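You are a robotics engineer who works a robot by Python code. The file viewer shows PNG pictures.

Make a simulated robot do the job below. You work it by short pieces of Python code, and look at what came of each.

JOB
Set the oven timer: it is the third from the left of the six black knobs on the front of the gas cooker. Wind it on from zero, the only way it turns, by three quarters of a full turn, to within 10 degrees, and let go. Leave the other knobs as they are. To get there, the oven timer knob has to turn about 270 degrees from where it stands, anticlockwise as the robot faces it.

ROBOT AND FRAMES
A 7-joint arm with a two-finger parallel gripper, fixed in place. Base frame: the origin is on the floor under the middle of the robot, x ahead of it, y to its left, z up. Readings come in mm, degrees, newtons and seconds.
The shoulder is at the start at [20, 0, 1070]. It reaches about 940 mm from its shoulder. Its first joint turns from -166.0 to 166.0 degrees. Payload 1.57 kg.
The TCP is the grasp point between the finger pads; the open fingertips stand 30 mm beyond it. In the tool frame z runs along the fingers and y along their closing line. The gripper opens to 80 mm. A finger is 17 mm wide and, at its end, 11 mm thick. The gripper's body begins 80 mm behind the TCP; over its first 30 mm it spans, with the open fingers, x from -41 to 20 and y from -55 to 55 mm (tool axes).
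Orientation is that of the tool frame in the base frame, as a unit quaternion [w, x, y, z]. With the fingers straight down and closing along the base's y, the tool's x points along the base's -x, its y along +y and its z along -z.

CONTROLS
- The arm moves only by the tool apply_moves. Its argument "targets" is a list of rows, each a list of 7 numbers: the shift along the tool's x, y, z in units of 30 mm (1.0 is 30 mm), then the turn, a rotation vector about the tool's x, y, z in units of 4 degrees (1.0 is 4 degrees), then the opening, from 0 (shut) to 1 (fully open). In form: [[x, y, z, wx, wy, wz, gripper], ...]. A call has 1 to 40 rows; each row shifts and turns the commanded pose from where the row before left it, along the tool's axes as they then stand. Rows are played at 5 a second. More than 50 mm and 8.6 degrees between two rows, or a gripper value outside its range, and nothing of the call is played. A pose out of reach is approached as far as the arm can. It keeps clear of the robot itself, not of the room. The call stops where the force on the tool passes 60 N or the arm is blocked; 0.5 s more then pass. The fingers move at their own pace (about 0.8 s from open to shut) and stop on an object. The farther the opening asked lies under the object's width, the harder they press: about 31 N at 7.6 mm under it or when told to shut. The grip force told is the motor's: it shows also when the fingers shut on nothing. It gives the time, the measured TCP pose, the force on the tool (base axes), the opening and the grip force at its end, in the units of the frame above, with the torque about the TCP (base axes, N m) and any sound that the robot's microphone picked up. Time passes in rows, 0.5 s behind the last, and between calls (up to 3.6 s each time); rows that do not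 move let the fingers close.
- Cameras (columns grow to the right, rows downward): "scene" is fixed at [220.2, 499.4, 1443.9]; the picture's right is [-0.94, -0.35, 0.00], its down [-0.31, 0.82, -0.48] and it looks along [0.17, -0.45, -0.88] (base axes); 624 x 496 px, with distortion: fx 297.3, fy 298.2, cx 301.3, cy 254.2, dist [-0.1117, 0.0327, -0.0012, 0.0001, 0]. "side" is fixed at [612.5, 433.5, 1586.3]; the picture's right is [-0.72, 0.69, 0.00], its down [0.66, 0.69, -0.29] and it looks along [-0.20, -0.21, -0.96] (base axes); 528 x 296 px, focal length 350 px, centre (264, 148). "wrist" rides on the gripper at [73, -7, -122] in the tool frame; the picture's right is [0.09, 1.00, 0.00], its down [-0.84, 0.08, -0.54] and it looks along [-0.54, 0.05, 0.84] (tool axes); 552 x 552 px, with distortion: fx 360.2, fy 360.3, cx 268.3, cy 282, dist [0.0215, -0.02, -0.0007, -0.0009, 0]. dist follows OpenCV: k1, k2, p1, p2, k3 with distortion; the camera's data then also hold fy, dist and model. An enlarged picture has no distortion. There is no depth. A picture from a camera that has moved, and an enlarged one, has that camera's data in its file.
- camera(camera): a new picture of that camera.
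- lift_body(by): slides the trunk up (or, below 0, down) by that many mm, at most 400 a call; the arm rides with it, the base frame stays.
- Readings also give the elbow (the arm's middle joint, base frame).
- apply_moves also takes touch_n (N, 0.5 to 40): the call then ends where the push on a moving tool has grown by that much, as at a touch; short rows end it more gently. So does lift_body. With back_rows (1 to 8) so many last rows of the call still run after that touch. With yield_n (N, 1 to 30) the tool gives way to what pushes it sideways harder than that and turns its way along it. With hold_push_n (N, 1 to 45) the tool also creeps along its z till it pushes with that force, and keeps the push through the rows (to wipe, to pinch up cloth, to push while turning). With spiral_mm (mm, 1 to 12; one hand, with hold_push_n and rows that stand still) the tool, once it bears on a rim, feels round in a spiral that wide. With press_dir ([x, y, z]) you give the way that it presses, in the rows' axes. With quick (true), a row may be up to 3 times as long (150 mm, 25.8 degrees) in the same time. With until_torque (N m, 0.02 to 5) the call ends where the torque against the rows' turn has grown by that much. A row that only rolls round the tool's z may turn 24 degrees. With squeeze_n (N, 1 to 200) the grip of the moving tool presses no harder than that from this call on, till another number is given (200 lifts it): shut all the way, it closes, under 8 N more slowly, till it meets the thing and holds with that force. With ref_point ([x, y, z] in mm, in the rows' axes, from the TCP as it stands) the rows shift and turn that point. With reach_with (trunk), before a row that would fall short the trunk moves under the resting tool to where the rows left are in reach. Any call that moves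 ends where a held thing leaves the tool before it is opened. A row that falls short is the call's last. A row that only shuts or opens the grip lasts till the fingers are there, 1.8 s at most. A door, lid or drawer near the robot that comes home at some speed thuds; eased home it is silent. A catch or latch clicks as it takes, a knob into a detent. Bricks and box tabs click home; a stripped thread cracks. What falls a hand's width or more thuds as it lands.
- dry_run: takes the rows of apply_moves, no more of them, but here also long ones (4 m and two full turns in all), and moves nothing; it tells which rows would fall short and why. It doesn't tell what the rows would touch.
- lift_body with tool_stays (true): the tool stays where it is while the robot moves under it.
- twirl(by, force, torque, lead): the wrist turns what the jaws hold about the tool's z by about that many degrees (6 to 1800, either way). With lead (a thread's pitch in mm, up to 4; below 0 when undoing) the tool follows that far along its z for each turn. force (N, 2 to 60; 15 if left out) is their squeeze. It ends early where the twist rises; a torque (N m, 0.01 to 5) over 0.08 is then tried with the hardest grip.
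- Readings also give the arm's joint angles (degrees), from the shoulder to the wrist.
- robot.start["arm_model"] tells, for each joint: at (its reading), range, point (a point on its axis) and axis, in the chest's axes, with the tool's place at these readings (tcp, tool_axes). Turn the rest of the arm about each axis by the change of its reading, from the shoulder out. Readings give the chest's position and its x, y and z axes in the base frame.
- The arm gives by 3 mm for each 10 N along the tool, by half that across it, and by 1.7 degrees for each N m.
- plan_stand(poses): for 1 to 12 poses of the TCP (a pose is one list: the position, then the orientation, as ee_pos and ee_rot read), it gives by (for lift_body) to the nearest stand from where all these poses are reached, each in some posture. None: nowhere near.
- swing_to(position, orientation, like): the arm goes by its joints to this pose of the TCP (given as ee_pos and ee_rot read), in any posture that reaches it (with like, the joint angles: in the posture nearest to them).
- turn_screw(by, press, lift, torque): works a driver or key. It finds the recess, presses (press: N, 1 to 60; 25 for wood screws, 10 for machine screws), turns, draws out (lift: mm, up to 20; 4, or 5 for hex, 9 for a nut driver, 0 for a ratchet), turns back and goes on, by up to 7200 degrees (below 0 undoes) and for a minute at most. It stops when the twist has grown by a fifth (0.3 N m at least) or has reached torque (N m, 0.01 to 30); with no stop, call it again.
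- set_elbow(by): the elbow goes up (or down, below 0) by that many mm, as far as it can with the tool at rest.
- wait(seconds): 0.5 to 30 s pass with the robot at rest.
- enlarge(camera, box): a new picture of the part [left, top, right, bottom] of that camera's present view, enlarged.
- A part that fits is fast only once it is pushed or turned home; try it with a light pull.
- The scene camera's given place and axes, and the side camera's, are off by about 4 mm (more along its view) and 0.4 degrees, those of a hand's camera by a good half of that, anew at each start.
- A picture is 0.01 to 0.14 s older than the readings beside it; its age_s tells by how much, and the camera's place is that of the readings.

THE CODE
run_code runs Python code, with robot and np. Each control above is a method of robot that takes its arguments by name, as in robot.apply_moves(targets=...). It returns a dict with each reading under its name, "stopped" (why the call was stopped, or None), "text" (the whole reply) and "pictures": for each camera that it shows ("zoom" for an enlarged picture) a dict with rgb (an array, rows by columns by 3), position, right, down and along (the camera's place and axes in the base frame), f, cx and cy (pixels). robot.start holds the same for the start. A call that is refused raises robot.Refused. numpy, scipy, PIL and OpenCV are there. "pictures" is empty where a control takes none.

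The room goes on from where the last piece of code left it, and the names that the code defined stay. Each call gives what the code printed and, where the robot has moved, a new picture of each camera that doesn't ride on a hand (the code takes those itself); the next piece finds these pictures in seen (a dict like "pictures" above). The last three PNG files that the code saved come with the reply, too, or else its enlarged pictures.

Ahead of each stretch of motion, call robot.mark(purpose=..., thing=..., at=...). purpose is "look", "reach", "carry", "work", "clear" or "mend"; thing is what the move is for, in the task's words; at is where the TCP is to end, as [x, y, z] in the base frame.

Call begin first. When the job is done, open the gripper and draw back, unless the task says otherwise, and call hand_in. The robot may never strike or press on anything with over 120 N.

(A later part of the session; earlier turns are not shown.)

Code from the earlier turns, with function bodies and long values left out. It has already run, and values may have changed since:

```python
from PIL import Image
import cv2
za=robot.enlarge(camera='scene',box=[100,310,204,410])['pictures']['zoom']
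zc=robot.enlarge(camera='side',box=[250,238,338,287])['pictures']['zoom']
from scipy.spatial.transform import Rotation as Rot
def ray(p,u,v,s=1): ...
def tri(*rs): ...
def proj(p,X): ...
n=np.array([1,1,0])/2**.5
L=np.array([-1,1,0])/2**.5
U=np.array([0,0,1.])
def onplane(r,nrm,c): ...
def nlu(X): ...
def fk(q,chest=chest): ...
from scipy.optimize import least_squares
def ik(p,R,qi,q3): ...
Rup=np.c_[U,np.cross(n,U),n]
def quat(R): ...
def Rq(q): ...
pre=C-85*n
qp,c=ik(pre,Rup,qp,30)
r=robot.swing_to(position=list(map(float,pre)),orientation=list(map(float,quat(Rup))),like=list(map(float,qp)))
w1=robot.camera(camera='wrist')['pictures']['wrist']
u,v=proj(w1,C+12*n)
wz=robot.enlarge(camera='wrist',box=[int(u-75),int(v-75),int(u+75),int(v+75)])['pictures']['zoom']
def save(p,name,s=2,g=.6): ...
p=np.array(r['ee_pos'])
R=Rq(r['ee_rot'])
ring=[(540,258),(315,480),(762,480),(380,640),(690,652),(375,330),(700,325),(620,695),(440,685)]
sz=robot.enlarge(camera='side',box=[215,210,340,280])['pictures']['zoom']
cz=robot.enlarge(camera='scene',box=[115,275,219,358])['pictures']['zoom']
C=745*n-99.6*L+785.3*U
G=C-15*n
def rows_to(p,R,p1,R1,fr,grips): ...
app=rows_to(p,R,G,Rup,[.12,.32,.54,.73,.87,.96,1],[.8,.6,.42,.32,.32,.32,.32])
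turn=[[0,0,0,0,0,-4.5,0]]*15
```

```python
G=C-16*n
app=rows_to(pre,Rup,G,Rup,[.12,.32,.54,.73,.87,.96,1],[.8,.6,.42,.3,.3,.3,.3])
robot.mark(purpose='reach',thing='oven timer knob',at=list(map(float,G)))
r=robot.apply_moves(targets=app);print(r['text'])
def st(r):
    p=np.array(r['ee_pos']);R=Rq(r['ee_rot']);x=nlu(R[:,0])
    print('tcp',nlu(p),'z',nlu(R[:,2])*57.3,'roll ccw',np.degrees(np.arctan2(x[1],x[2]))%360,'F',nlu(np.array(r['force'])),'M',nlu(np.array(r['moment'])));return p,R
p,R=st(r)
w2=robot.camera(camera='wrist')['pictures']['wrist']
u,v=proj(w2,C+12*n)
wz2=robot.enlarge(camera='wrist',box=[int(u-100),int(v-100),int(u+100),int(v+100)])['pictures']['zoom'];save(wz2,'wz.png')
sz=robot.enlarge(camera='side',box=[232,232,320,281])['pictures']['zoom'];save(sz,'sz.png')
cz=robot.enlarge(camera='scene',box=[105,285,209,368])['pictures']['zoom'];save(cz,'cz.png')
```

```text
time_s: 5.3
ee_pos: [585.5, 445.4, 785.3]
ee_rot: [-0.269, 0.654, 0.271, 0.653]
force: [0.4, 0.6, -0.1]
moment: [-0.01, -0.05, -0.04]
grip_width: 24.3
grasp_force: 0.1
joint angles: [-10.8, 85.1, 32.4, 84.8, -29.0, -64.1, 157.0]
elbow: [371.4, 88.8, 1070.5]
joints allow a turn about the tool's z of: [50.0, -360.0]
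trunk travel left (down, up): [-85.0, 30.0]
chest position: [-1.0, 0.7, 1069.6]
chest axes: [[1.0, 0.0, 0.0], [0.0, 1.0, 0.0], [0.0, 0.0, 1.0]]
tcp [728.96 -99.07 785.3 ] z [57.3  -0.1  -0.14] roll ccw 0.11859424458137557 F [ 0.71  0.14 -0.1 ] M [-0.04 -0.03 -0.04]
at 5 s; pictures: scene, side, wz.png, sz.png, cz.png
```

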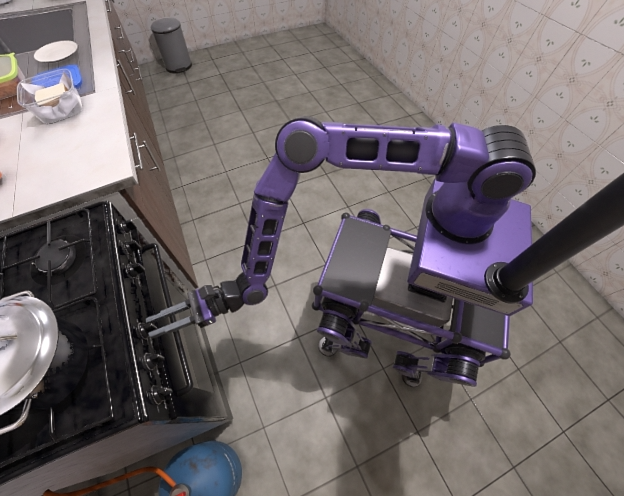

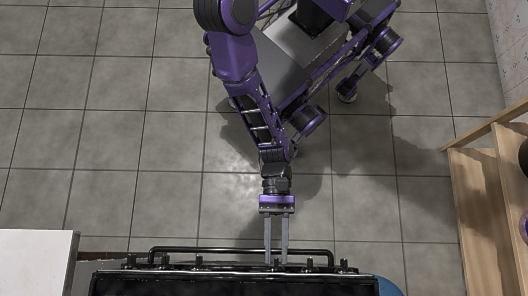

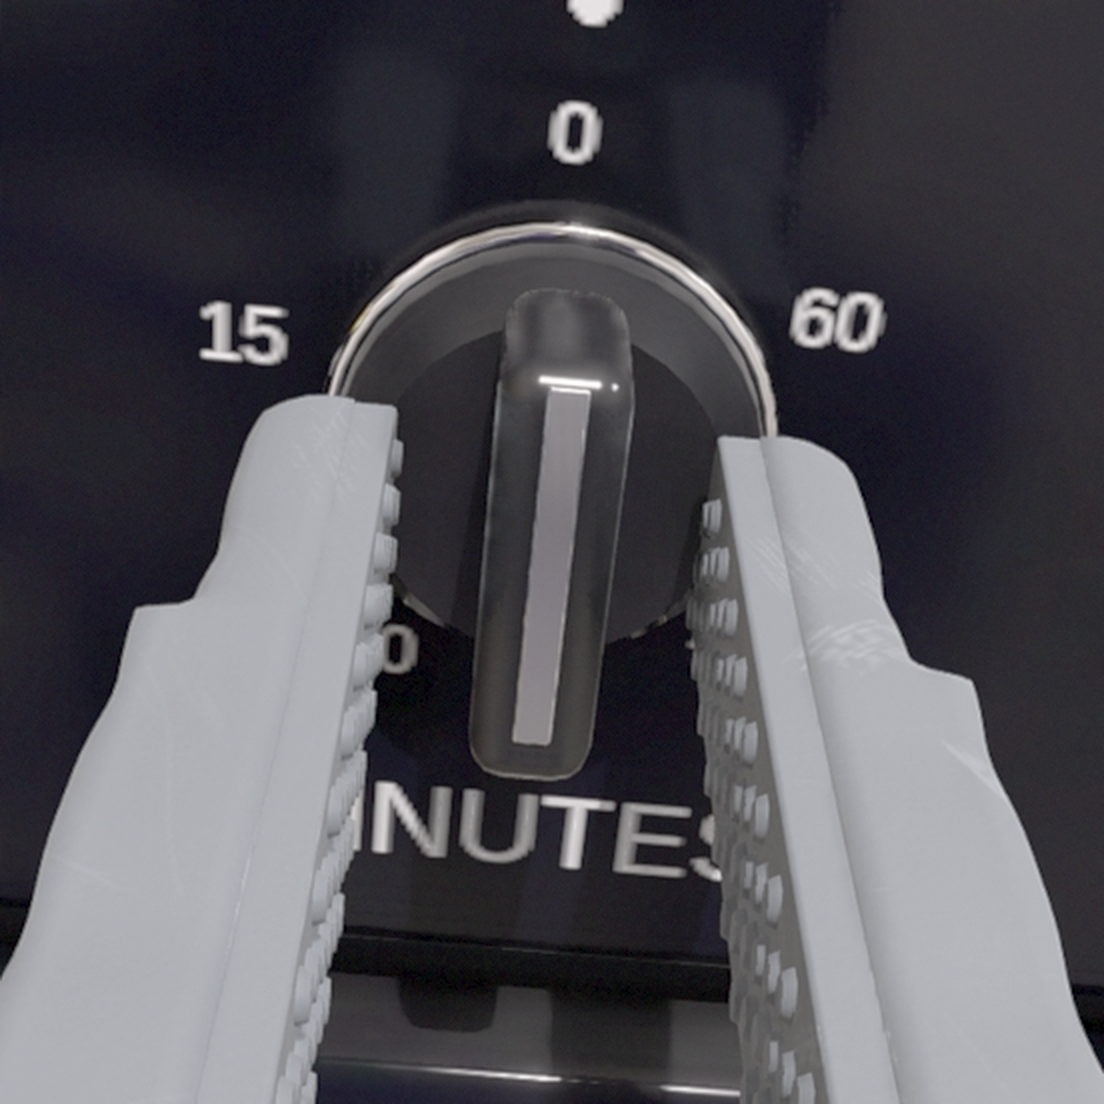

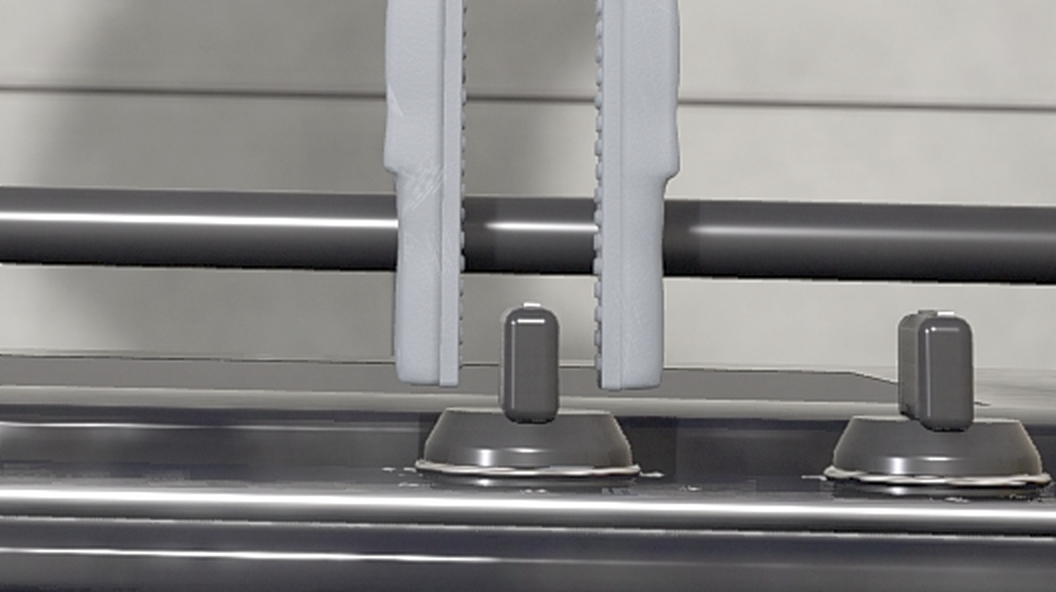

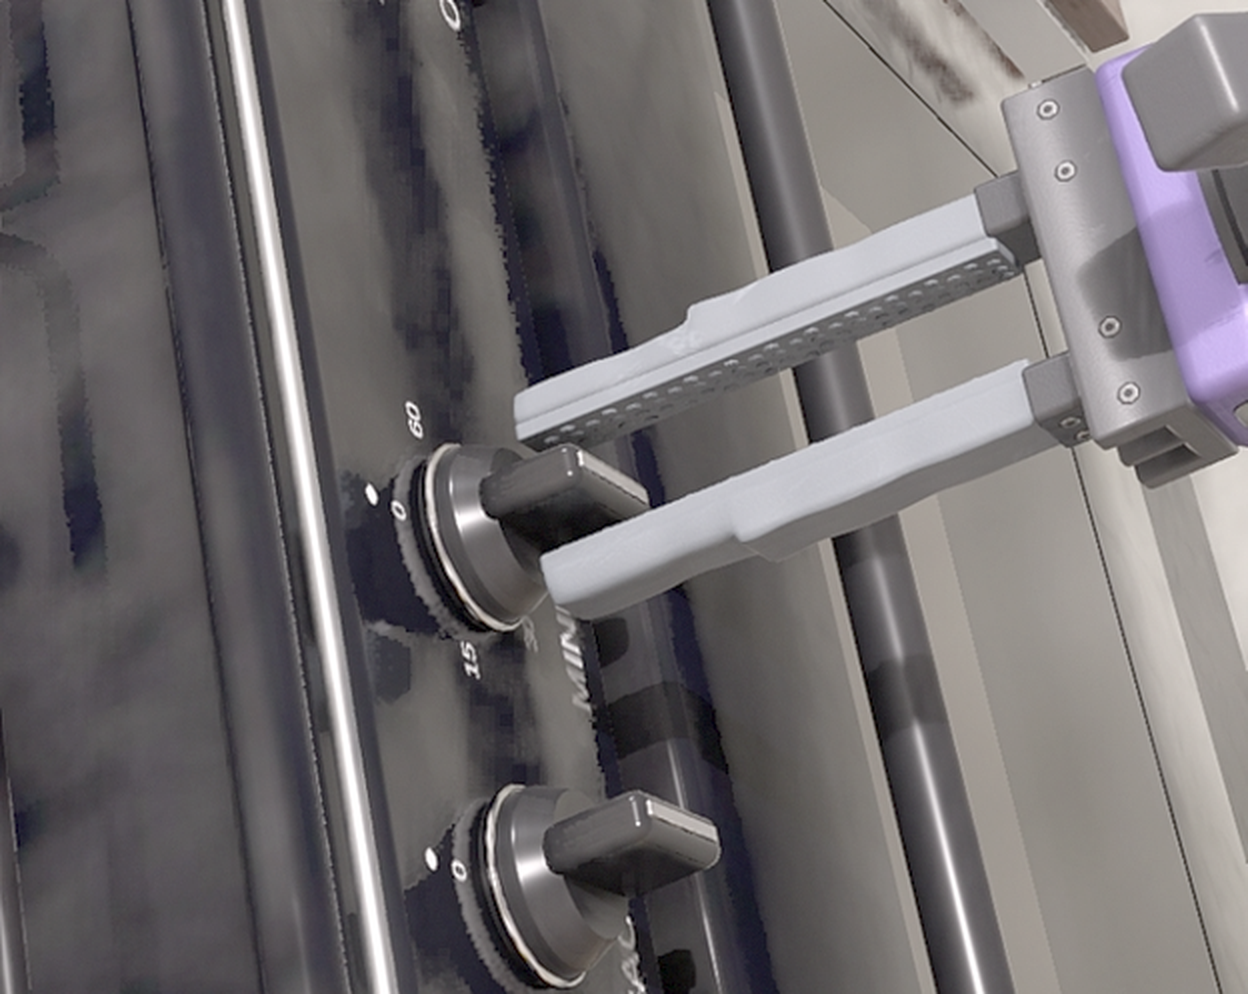

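```python
robot.mark(purpose='work',thing='oven timer knob',at=list(map(float,G)))
r=robot.apply_moves(targets=[[0,0,0,0,0,0,0]]);print(r['text']);p,R=st(r)
box=[int(u-100),int(v-100),int(u+100),int(v+100)]
wz3=robot.enlarge(camera='wrist',box=box)['pictures']['zoom'];save(wz3,'wz.png')
steps=[4,8]+[12]*20+[9,6,3];print(sum(steps))
turn=[[0,0,0,0,0,-s/4,0] for s in steps]
print(robot.dry_run(targets=turn)['text'])
```

```text
time_s: 5.8
ee_pos: [585.5, 445.4, 785.3]
ee_rot: [-0.271, 0.653, 0.272, 0.653]
force: [-0.6, -0.7, 0.1]
mean force: [-0.11, -0.28, 0.12]
moment: [-0.07, 0.04, 0.12]
grip_width: 9.8
grasp_force: 30.7
joint angles: [-10.8, 85.1, 32.4, 84.8, -29.0, -64.2, 157.0]
elbow: [371.4, 88.8, 1070.5]
joints allow a turn about the tool's z of: [50.0, -360.0]
trunk travel left (down, up): [-85.0, 30.0]
chest position: [-1.0, 0.7, 1069.6]
chest axes: [[1.0, 0.0, 0.0], [0.0, 1.0, 0.0], [0.0, 0.0, 1.0]]
tcp [728.96 -99.07 785.3 ] z [57.3   0.15 -0.03] roll ccw 0.07489265240046841 F [-0.92 -0.07  0.1 ] M [-0.02  0.08  0.12]
270
every row is in reach
at 6 s; pictures: scene, side, wz.png
```

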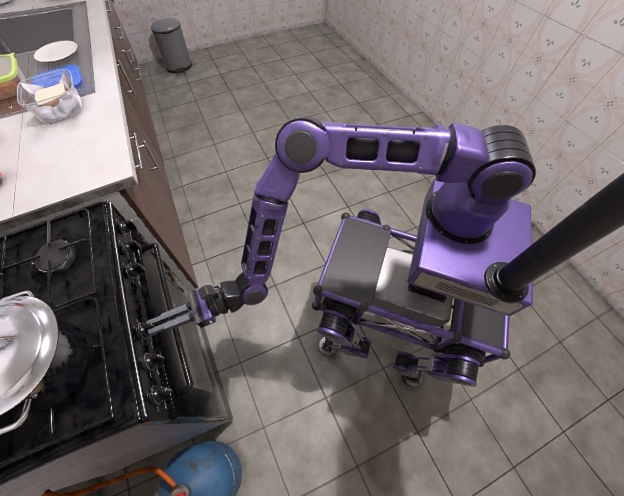

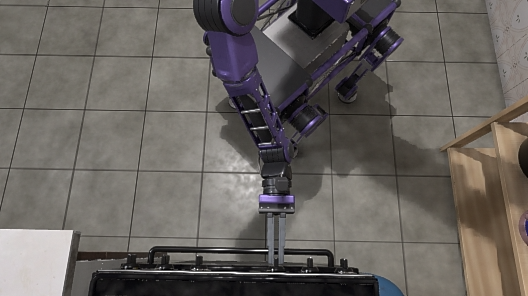

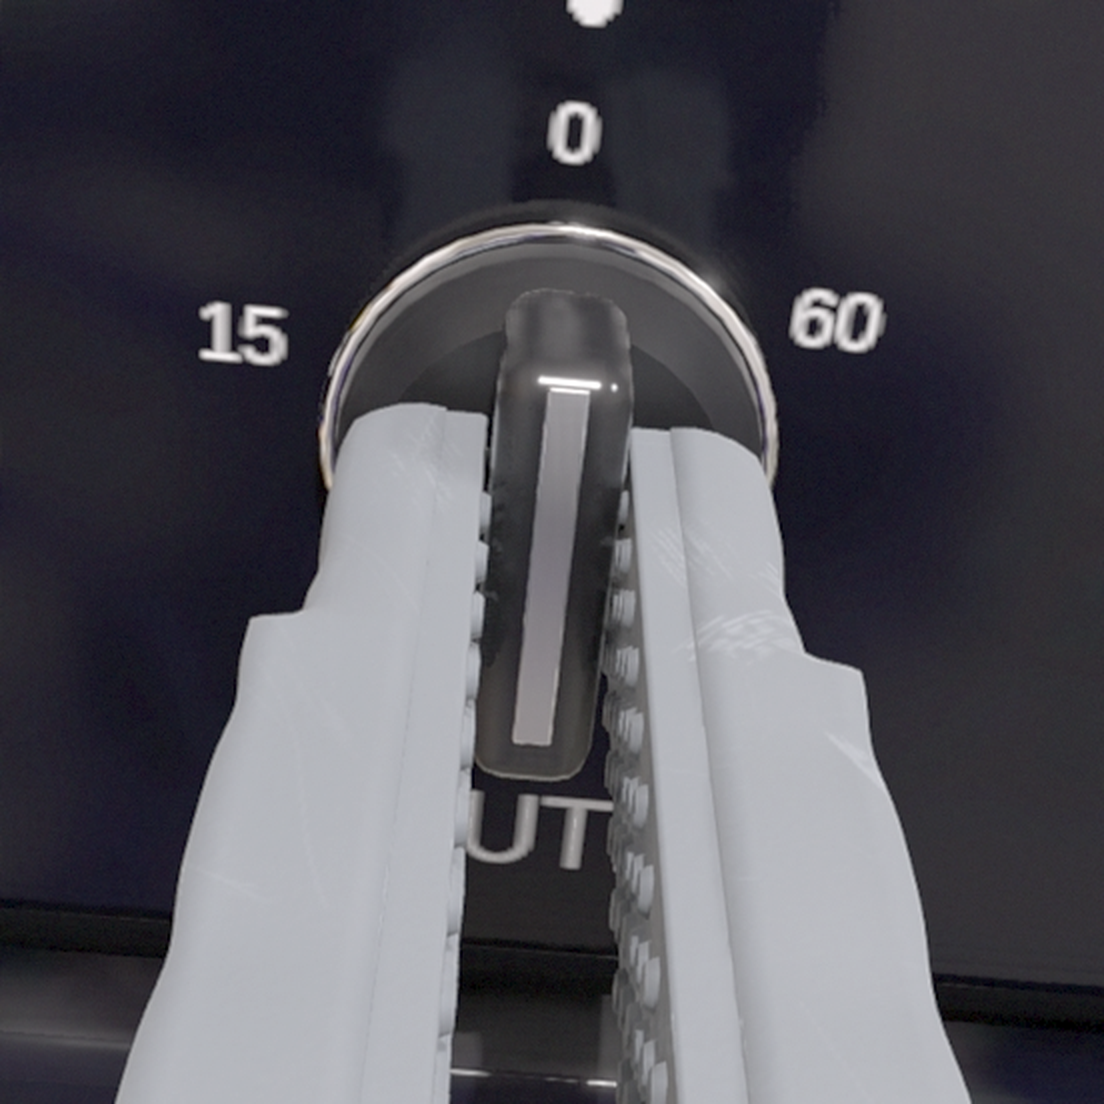

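```python
r=robot.apply_moves(targets=turn,until_torque=0.6);print(r['text']);p,R=st(r)
wz4=robot.enlarge(camera='wrist',box=box)['pictures']['zoom'];save(wz4,'wz.png')
cz=robot.enlarge(camera='scene',box=[105,285,209,368])['pictures']['zoom'];save(cz,'cz.png')
```

```text
time_s: 11.1
ee_pos: [585.6, 445.5, 785.0]
ee_rot: [-0.652, 0.653, -0.272, 0.271]
force: [3.5, 0.6, -0.4]
moment: [0.01, 0.01, -0.05]
grip_width: 9.9
grasp_force: 30.9
joint angles: [-70.6, 94.8, -49.2, 84.8, 21.4, -68.8, -44.7]
elbow: [162.6, 328.4, 1017.5]
joints allow a turn about the tool's z of: [320.0, -150.0]
trunk travel left (down, up): [-85.0, 30.0]
chest position: [-0.8, 0.8, 1069.8]
chest axes: [[1.0, 0.0, -0.0003], [0.0, 1.0, -0.0001], [0.0003, 0.0001, 1.0]]
tcp [729.1  -99.07 785.  ] z [57.3  -0.18 -0.11] roll ccw 269.9562939717123 F [ 2.9  -2.05 -0.4 ] M [ 0.01  0.   -0.05]
at 11 s; pictures: scene, side, wz.png, cz.png
```

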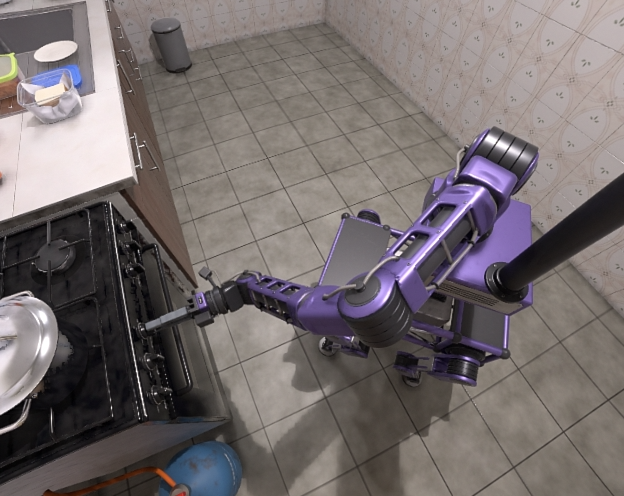

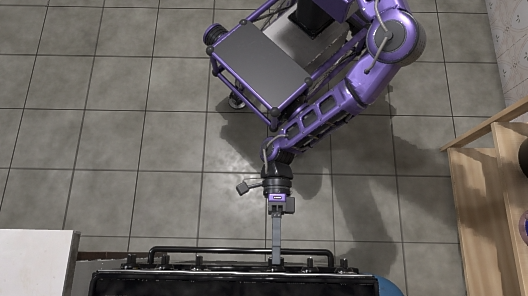

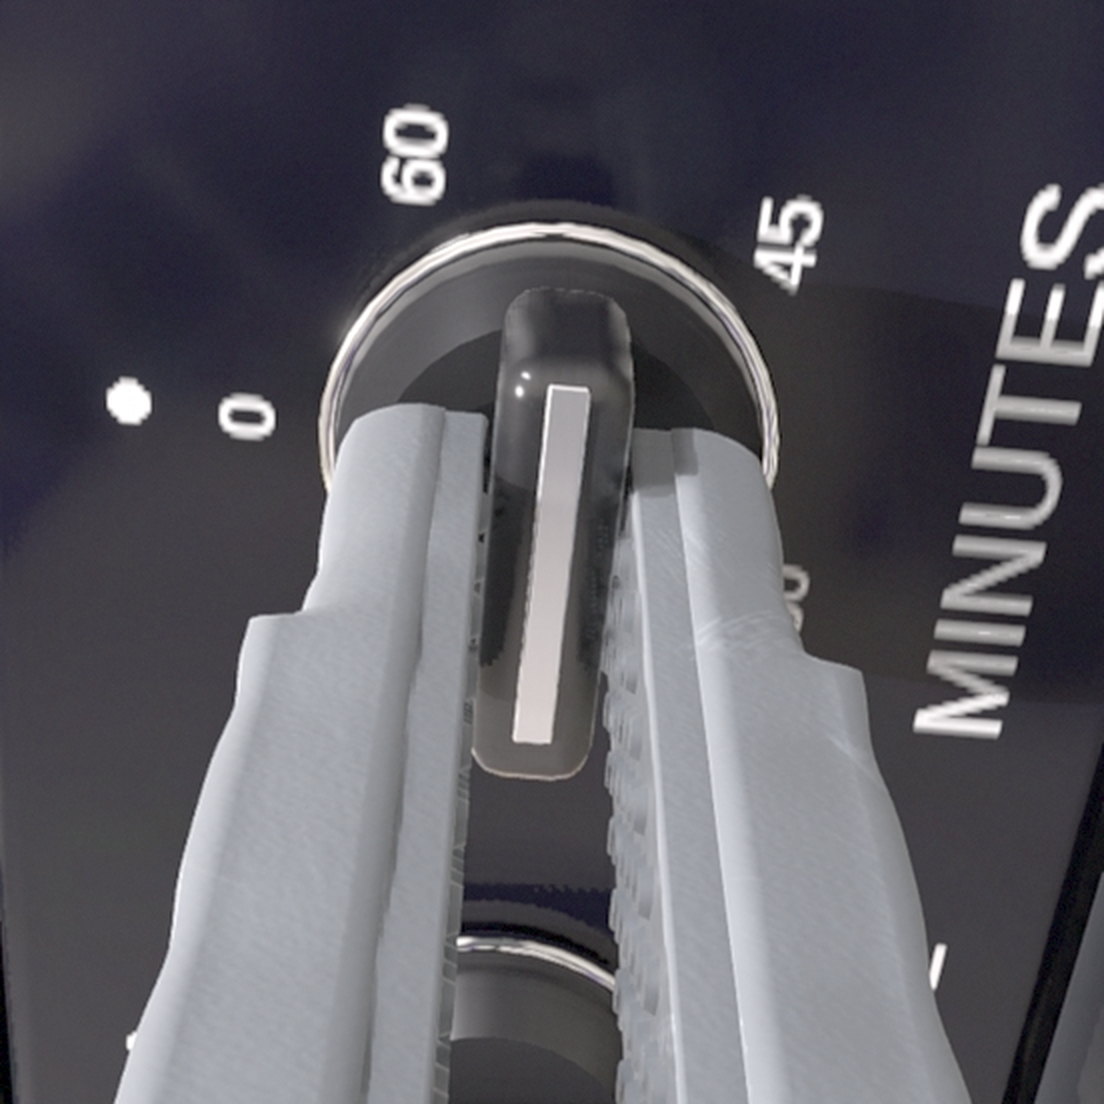

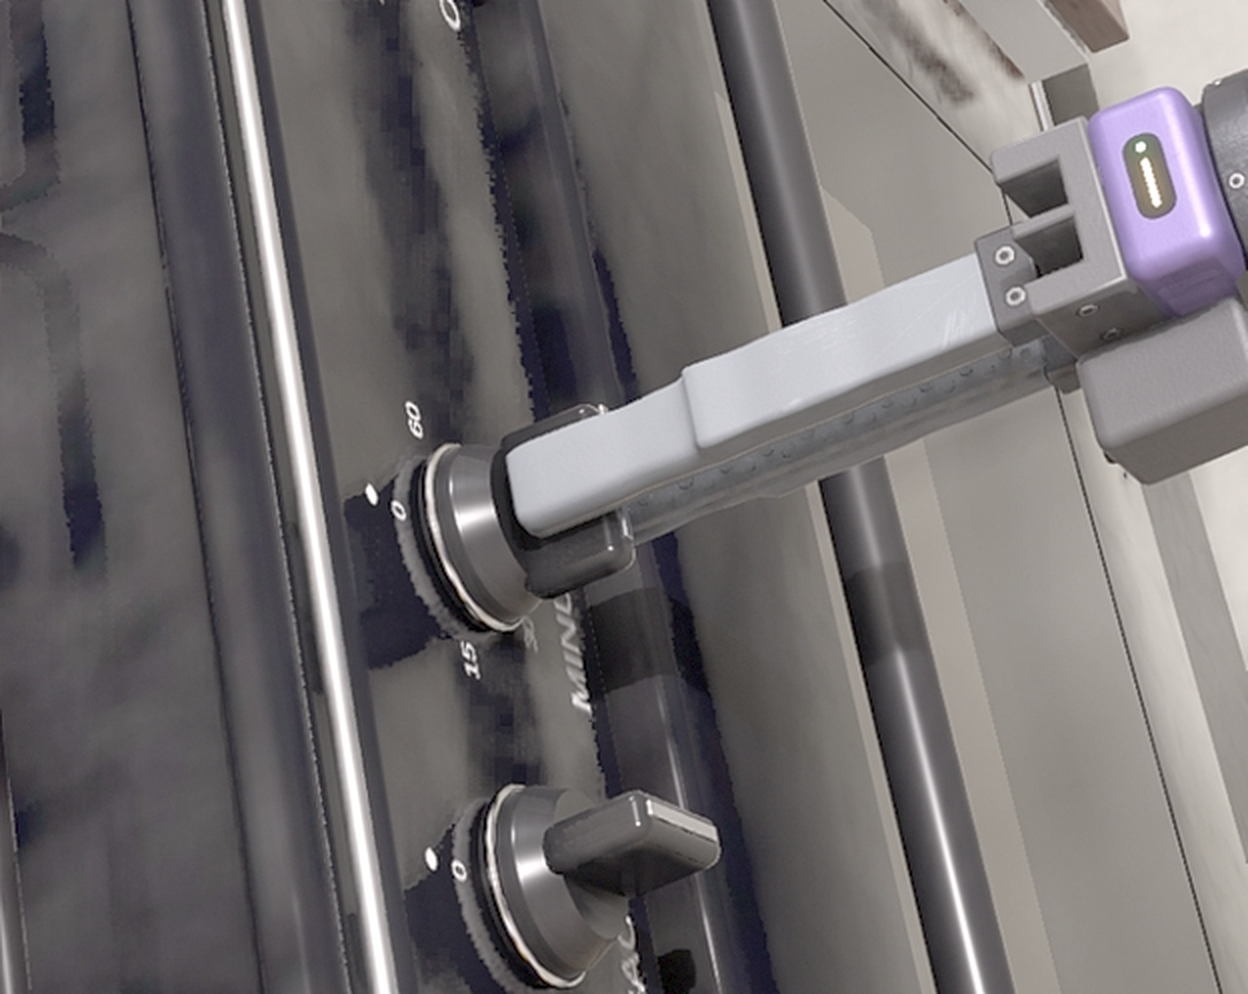

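```python
robot.mark(purpose='clear',thing='oven timer knob',at=list(map(float,G-100*n)))
rows=[[0,0,0,0,0,0,.35]]+[[0,0,-d/30,0,0,0,g] for d,g in [(8,.5),(18,.7),(26,.9),(26,1),(16,1),(6,1)]]
r=robot.apply_moves(targets=rows);print(r['text']);p,R=st(r)
w5=robot.camera(camera='wrist')['pictures']['wrist'];save(w5,'w.png',1)
u,v=proj(w5,C+12*n)
wz5=robot.enlarge(camera='wrist',box=[int(u-70),int(v-70),int(u+70),int(v+70)])['pictures']['zoom'];save(wz5,'wz.png')
cz=robot.enlarge(camera='scene',box=[90,200,220,420])['pictures']['zoom'];save(cz,'cz.png')
```

```text
time_s: 13.3
ee_pos: [514.3, 374.4, 786.4]
ee_rot: [-0.651, 0.655, -0.27, 0.272]
force: [0.8, -0.8, 0.9]
moment: [0.0, 0.02, 0.03]
grip_width: 80.0
grasp_force: 0.0
joint angles: [-76.4, 93.2, -45.9, 105.1, 23.5, -83.6, -41.6]
elbow: [131.5, 342.5, 1024.6]
joints allow a turn about the tool's z of: [330.0, -150.0]
trunk travel left (down, up): [-85.0, 30.0]
chest position: [-1.0, 0.7, 1069.9]
chest axes: [[1.0, 0.0, 0.0], [0.0, 1.0, 0.0], [0.0, 0.0, 1.0]]
tcp [628.41 -98.92 786.4 ] z [57.3  -0.08 -0.24] roll ccw 270.27395456428053 F [ 0.   -1.13  0.9 ] M [0.01 0.01 0.03]
at 13 s; pictures: scene, side, w.png, wz.png, cz.png
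```

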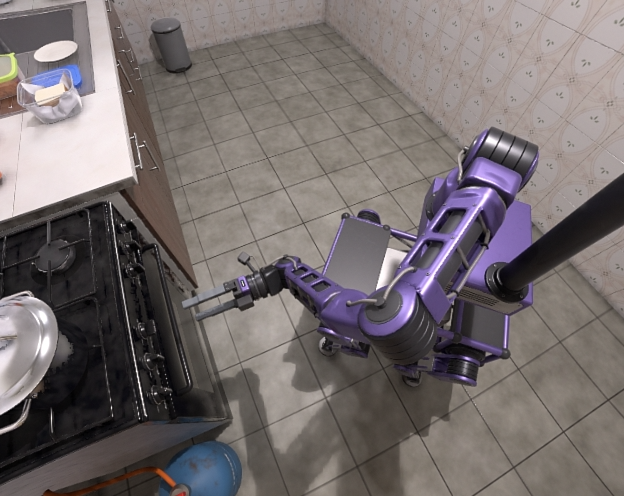

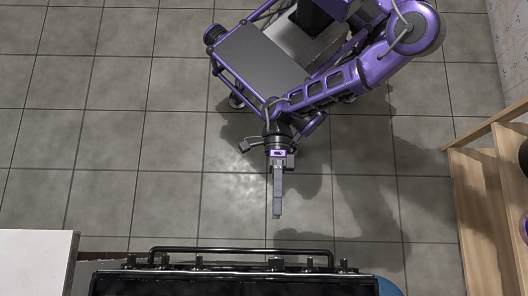

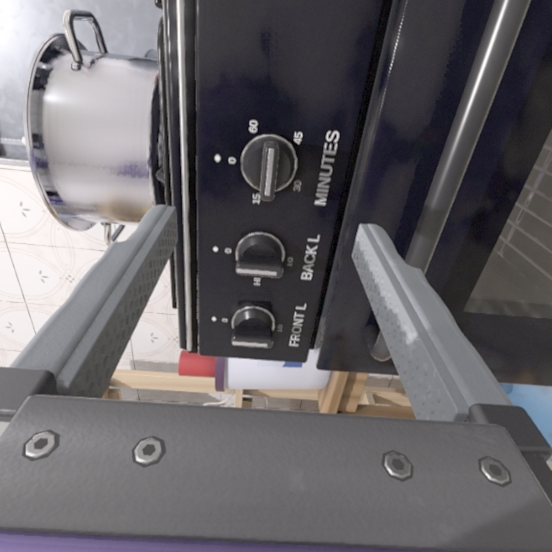

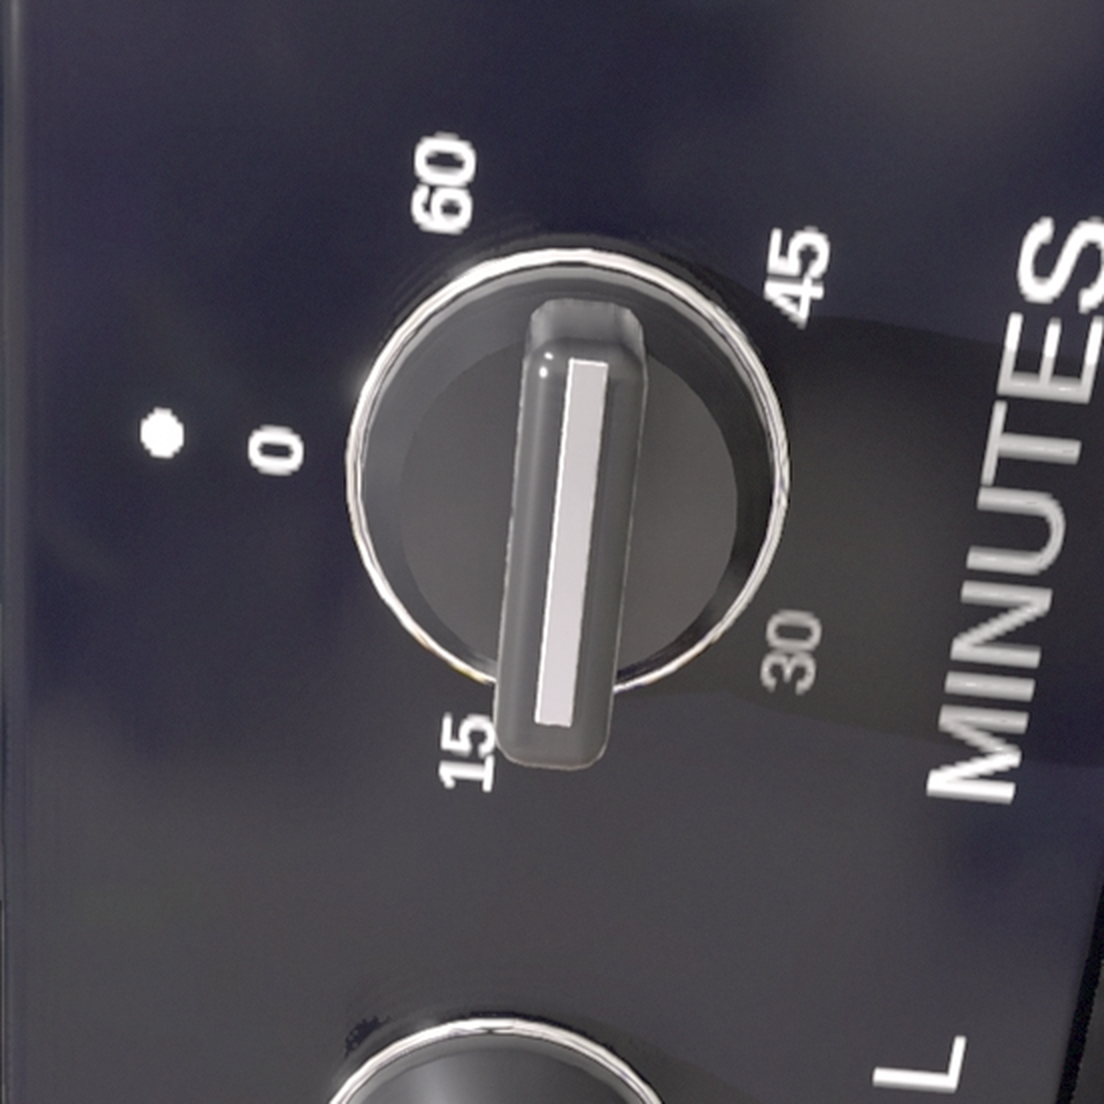

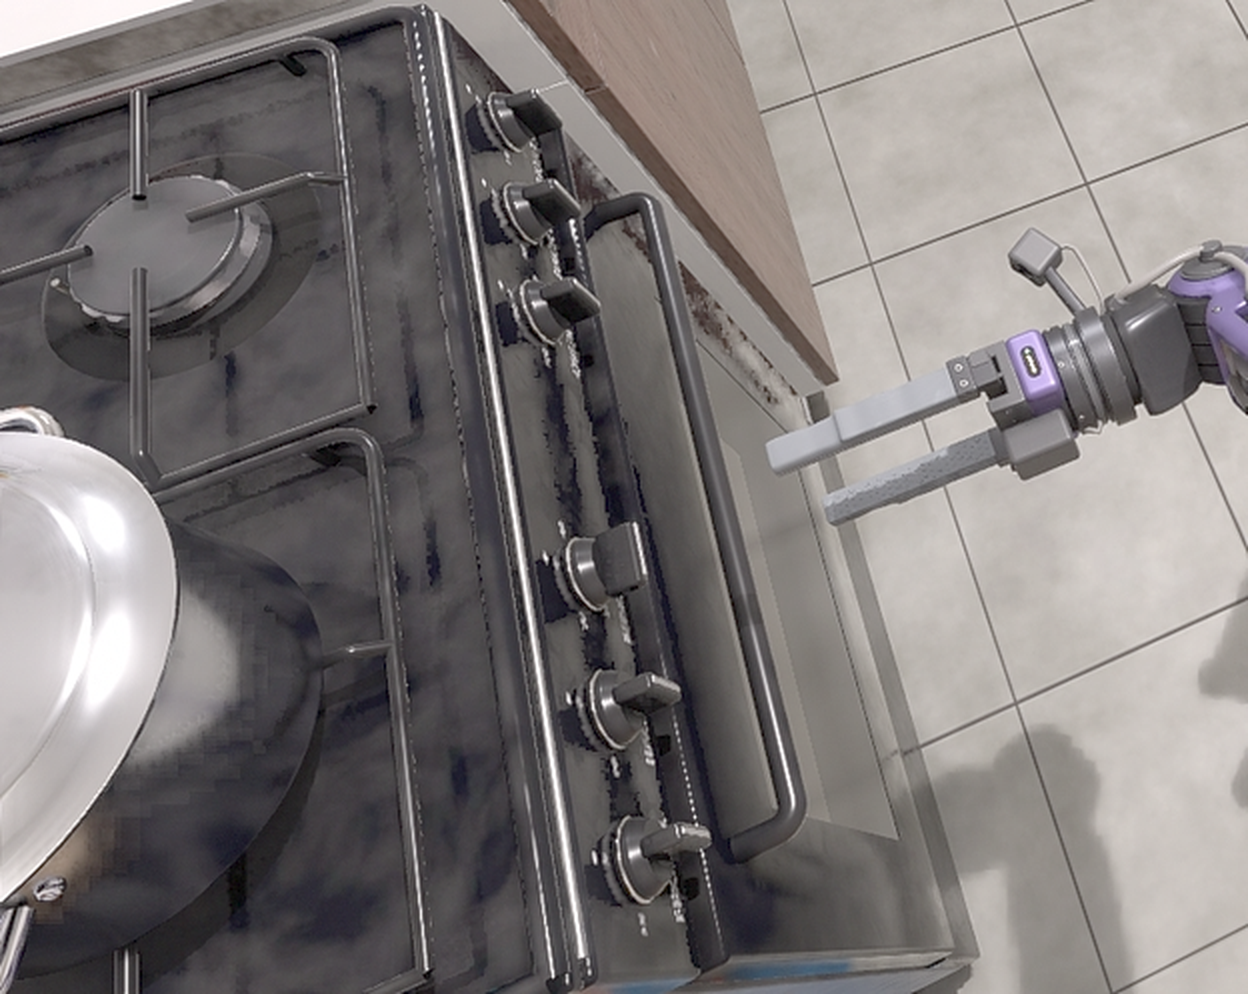

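```python
a=nlu(onplane(ray(wz5,588,362,2),n,745));b=nlu(onplane(ray(wz5,553,724,2),n,745));d=a-b
print(a,b,np.degrees(np.arctan2(d[1],d[2]))%360)
```

```text
[ 745.   -118.29  784.85] [745.   -88.05 784.81] 270.0826684588676
at 13 s; pictures: none, as the robot has not moved
```

Request:
hand_in()

```text
Handed in.
```

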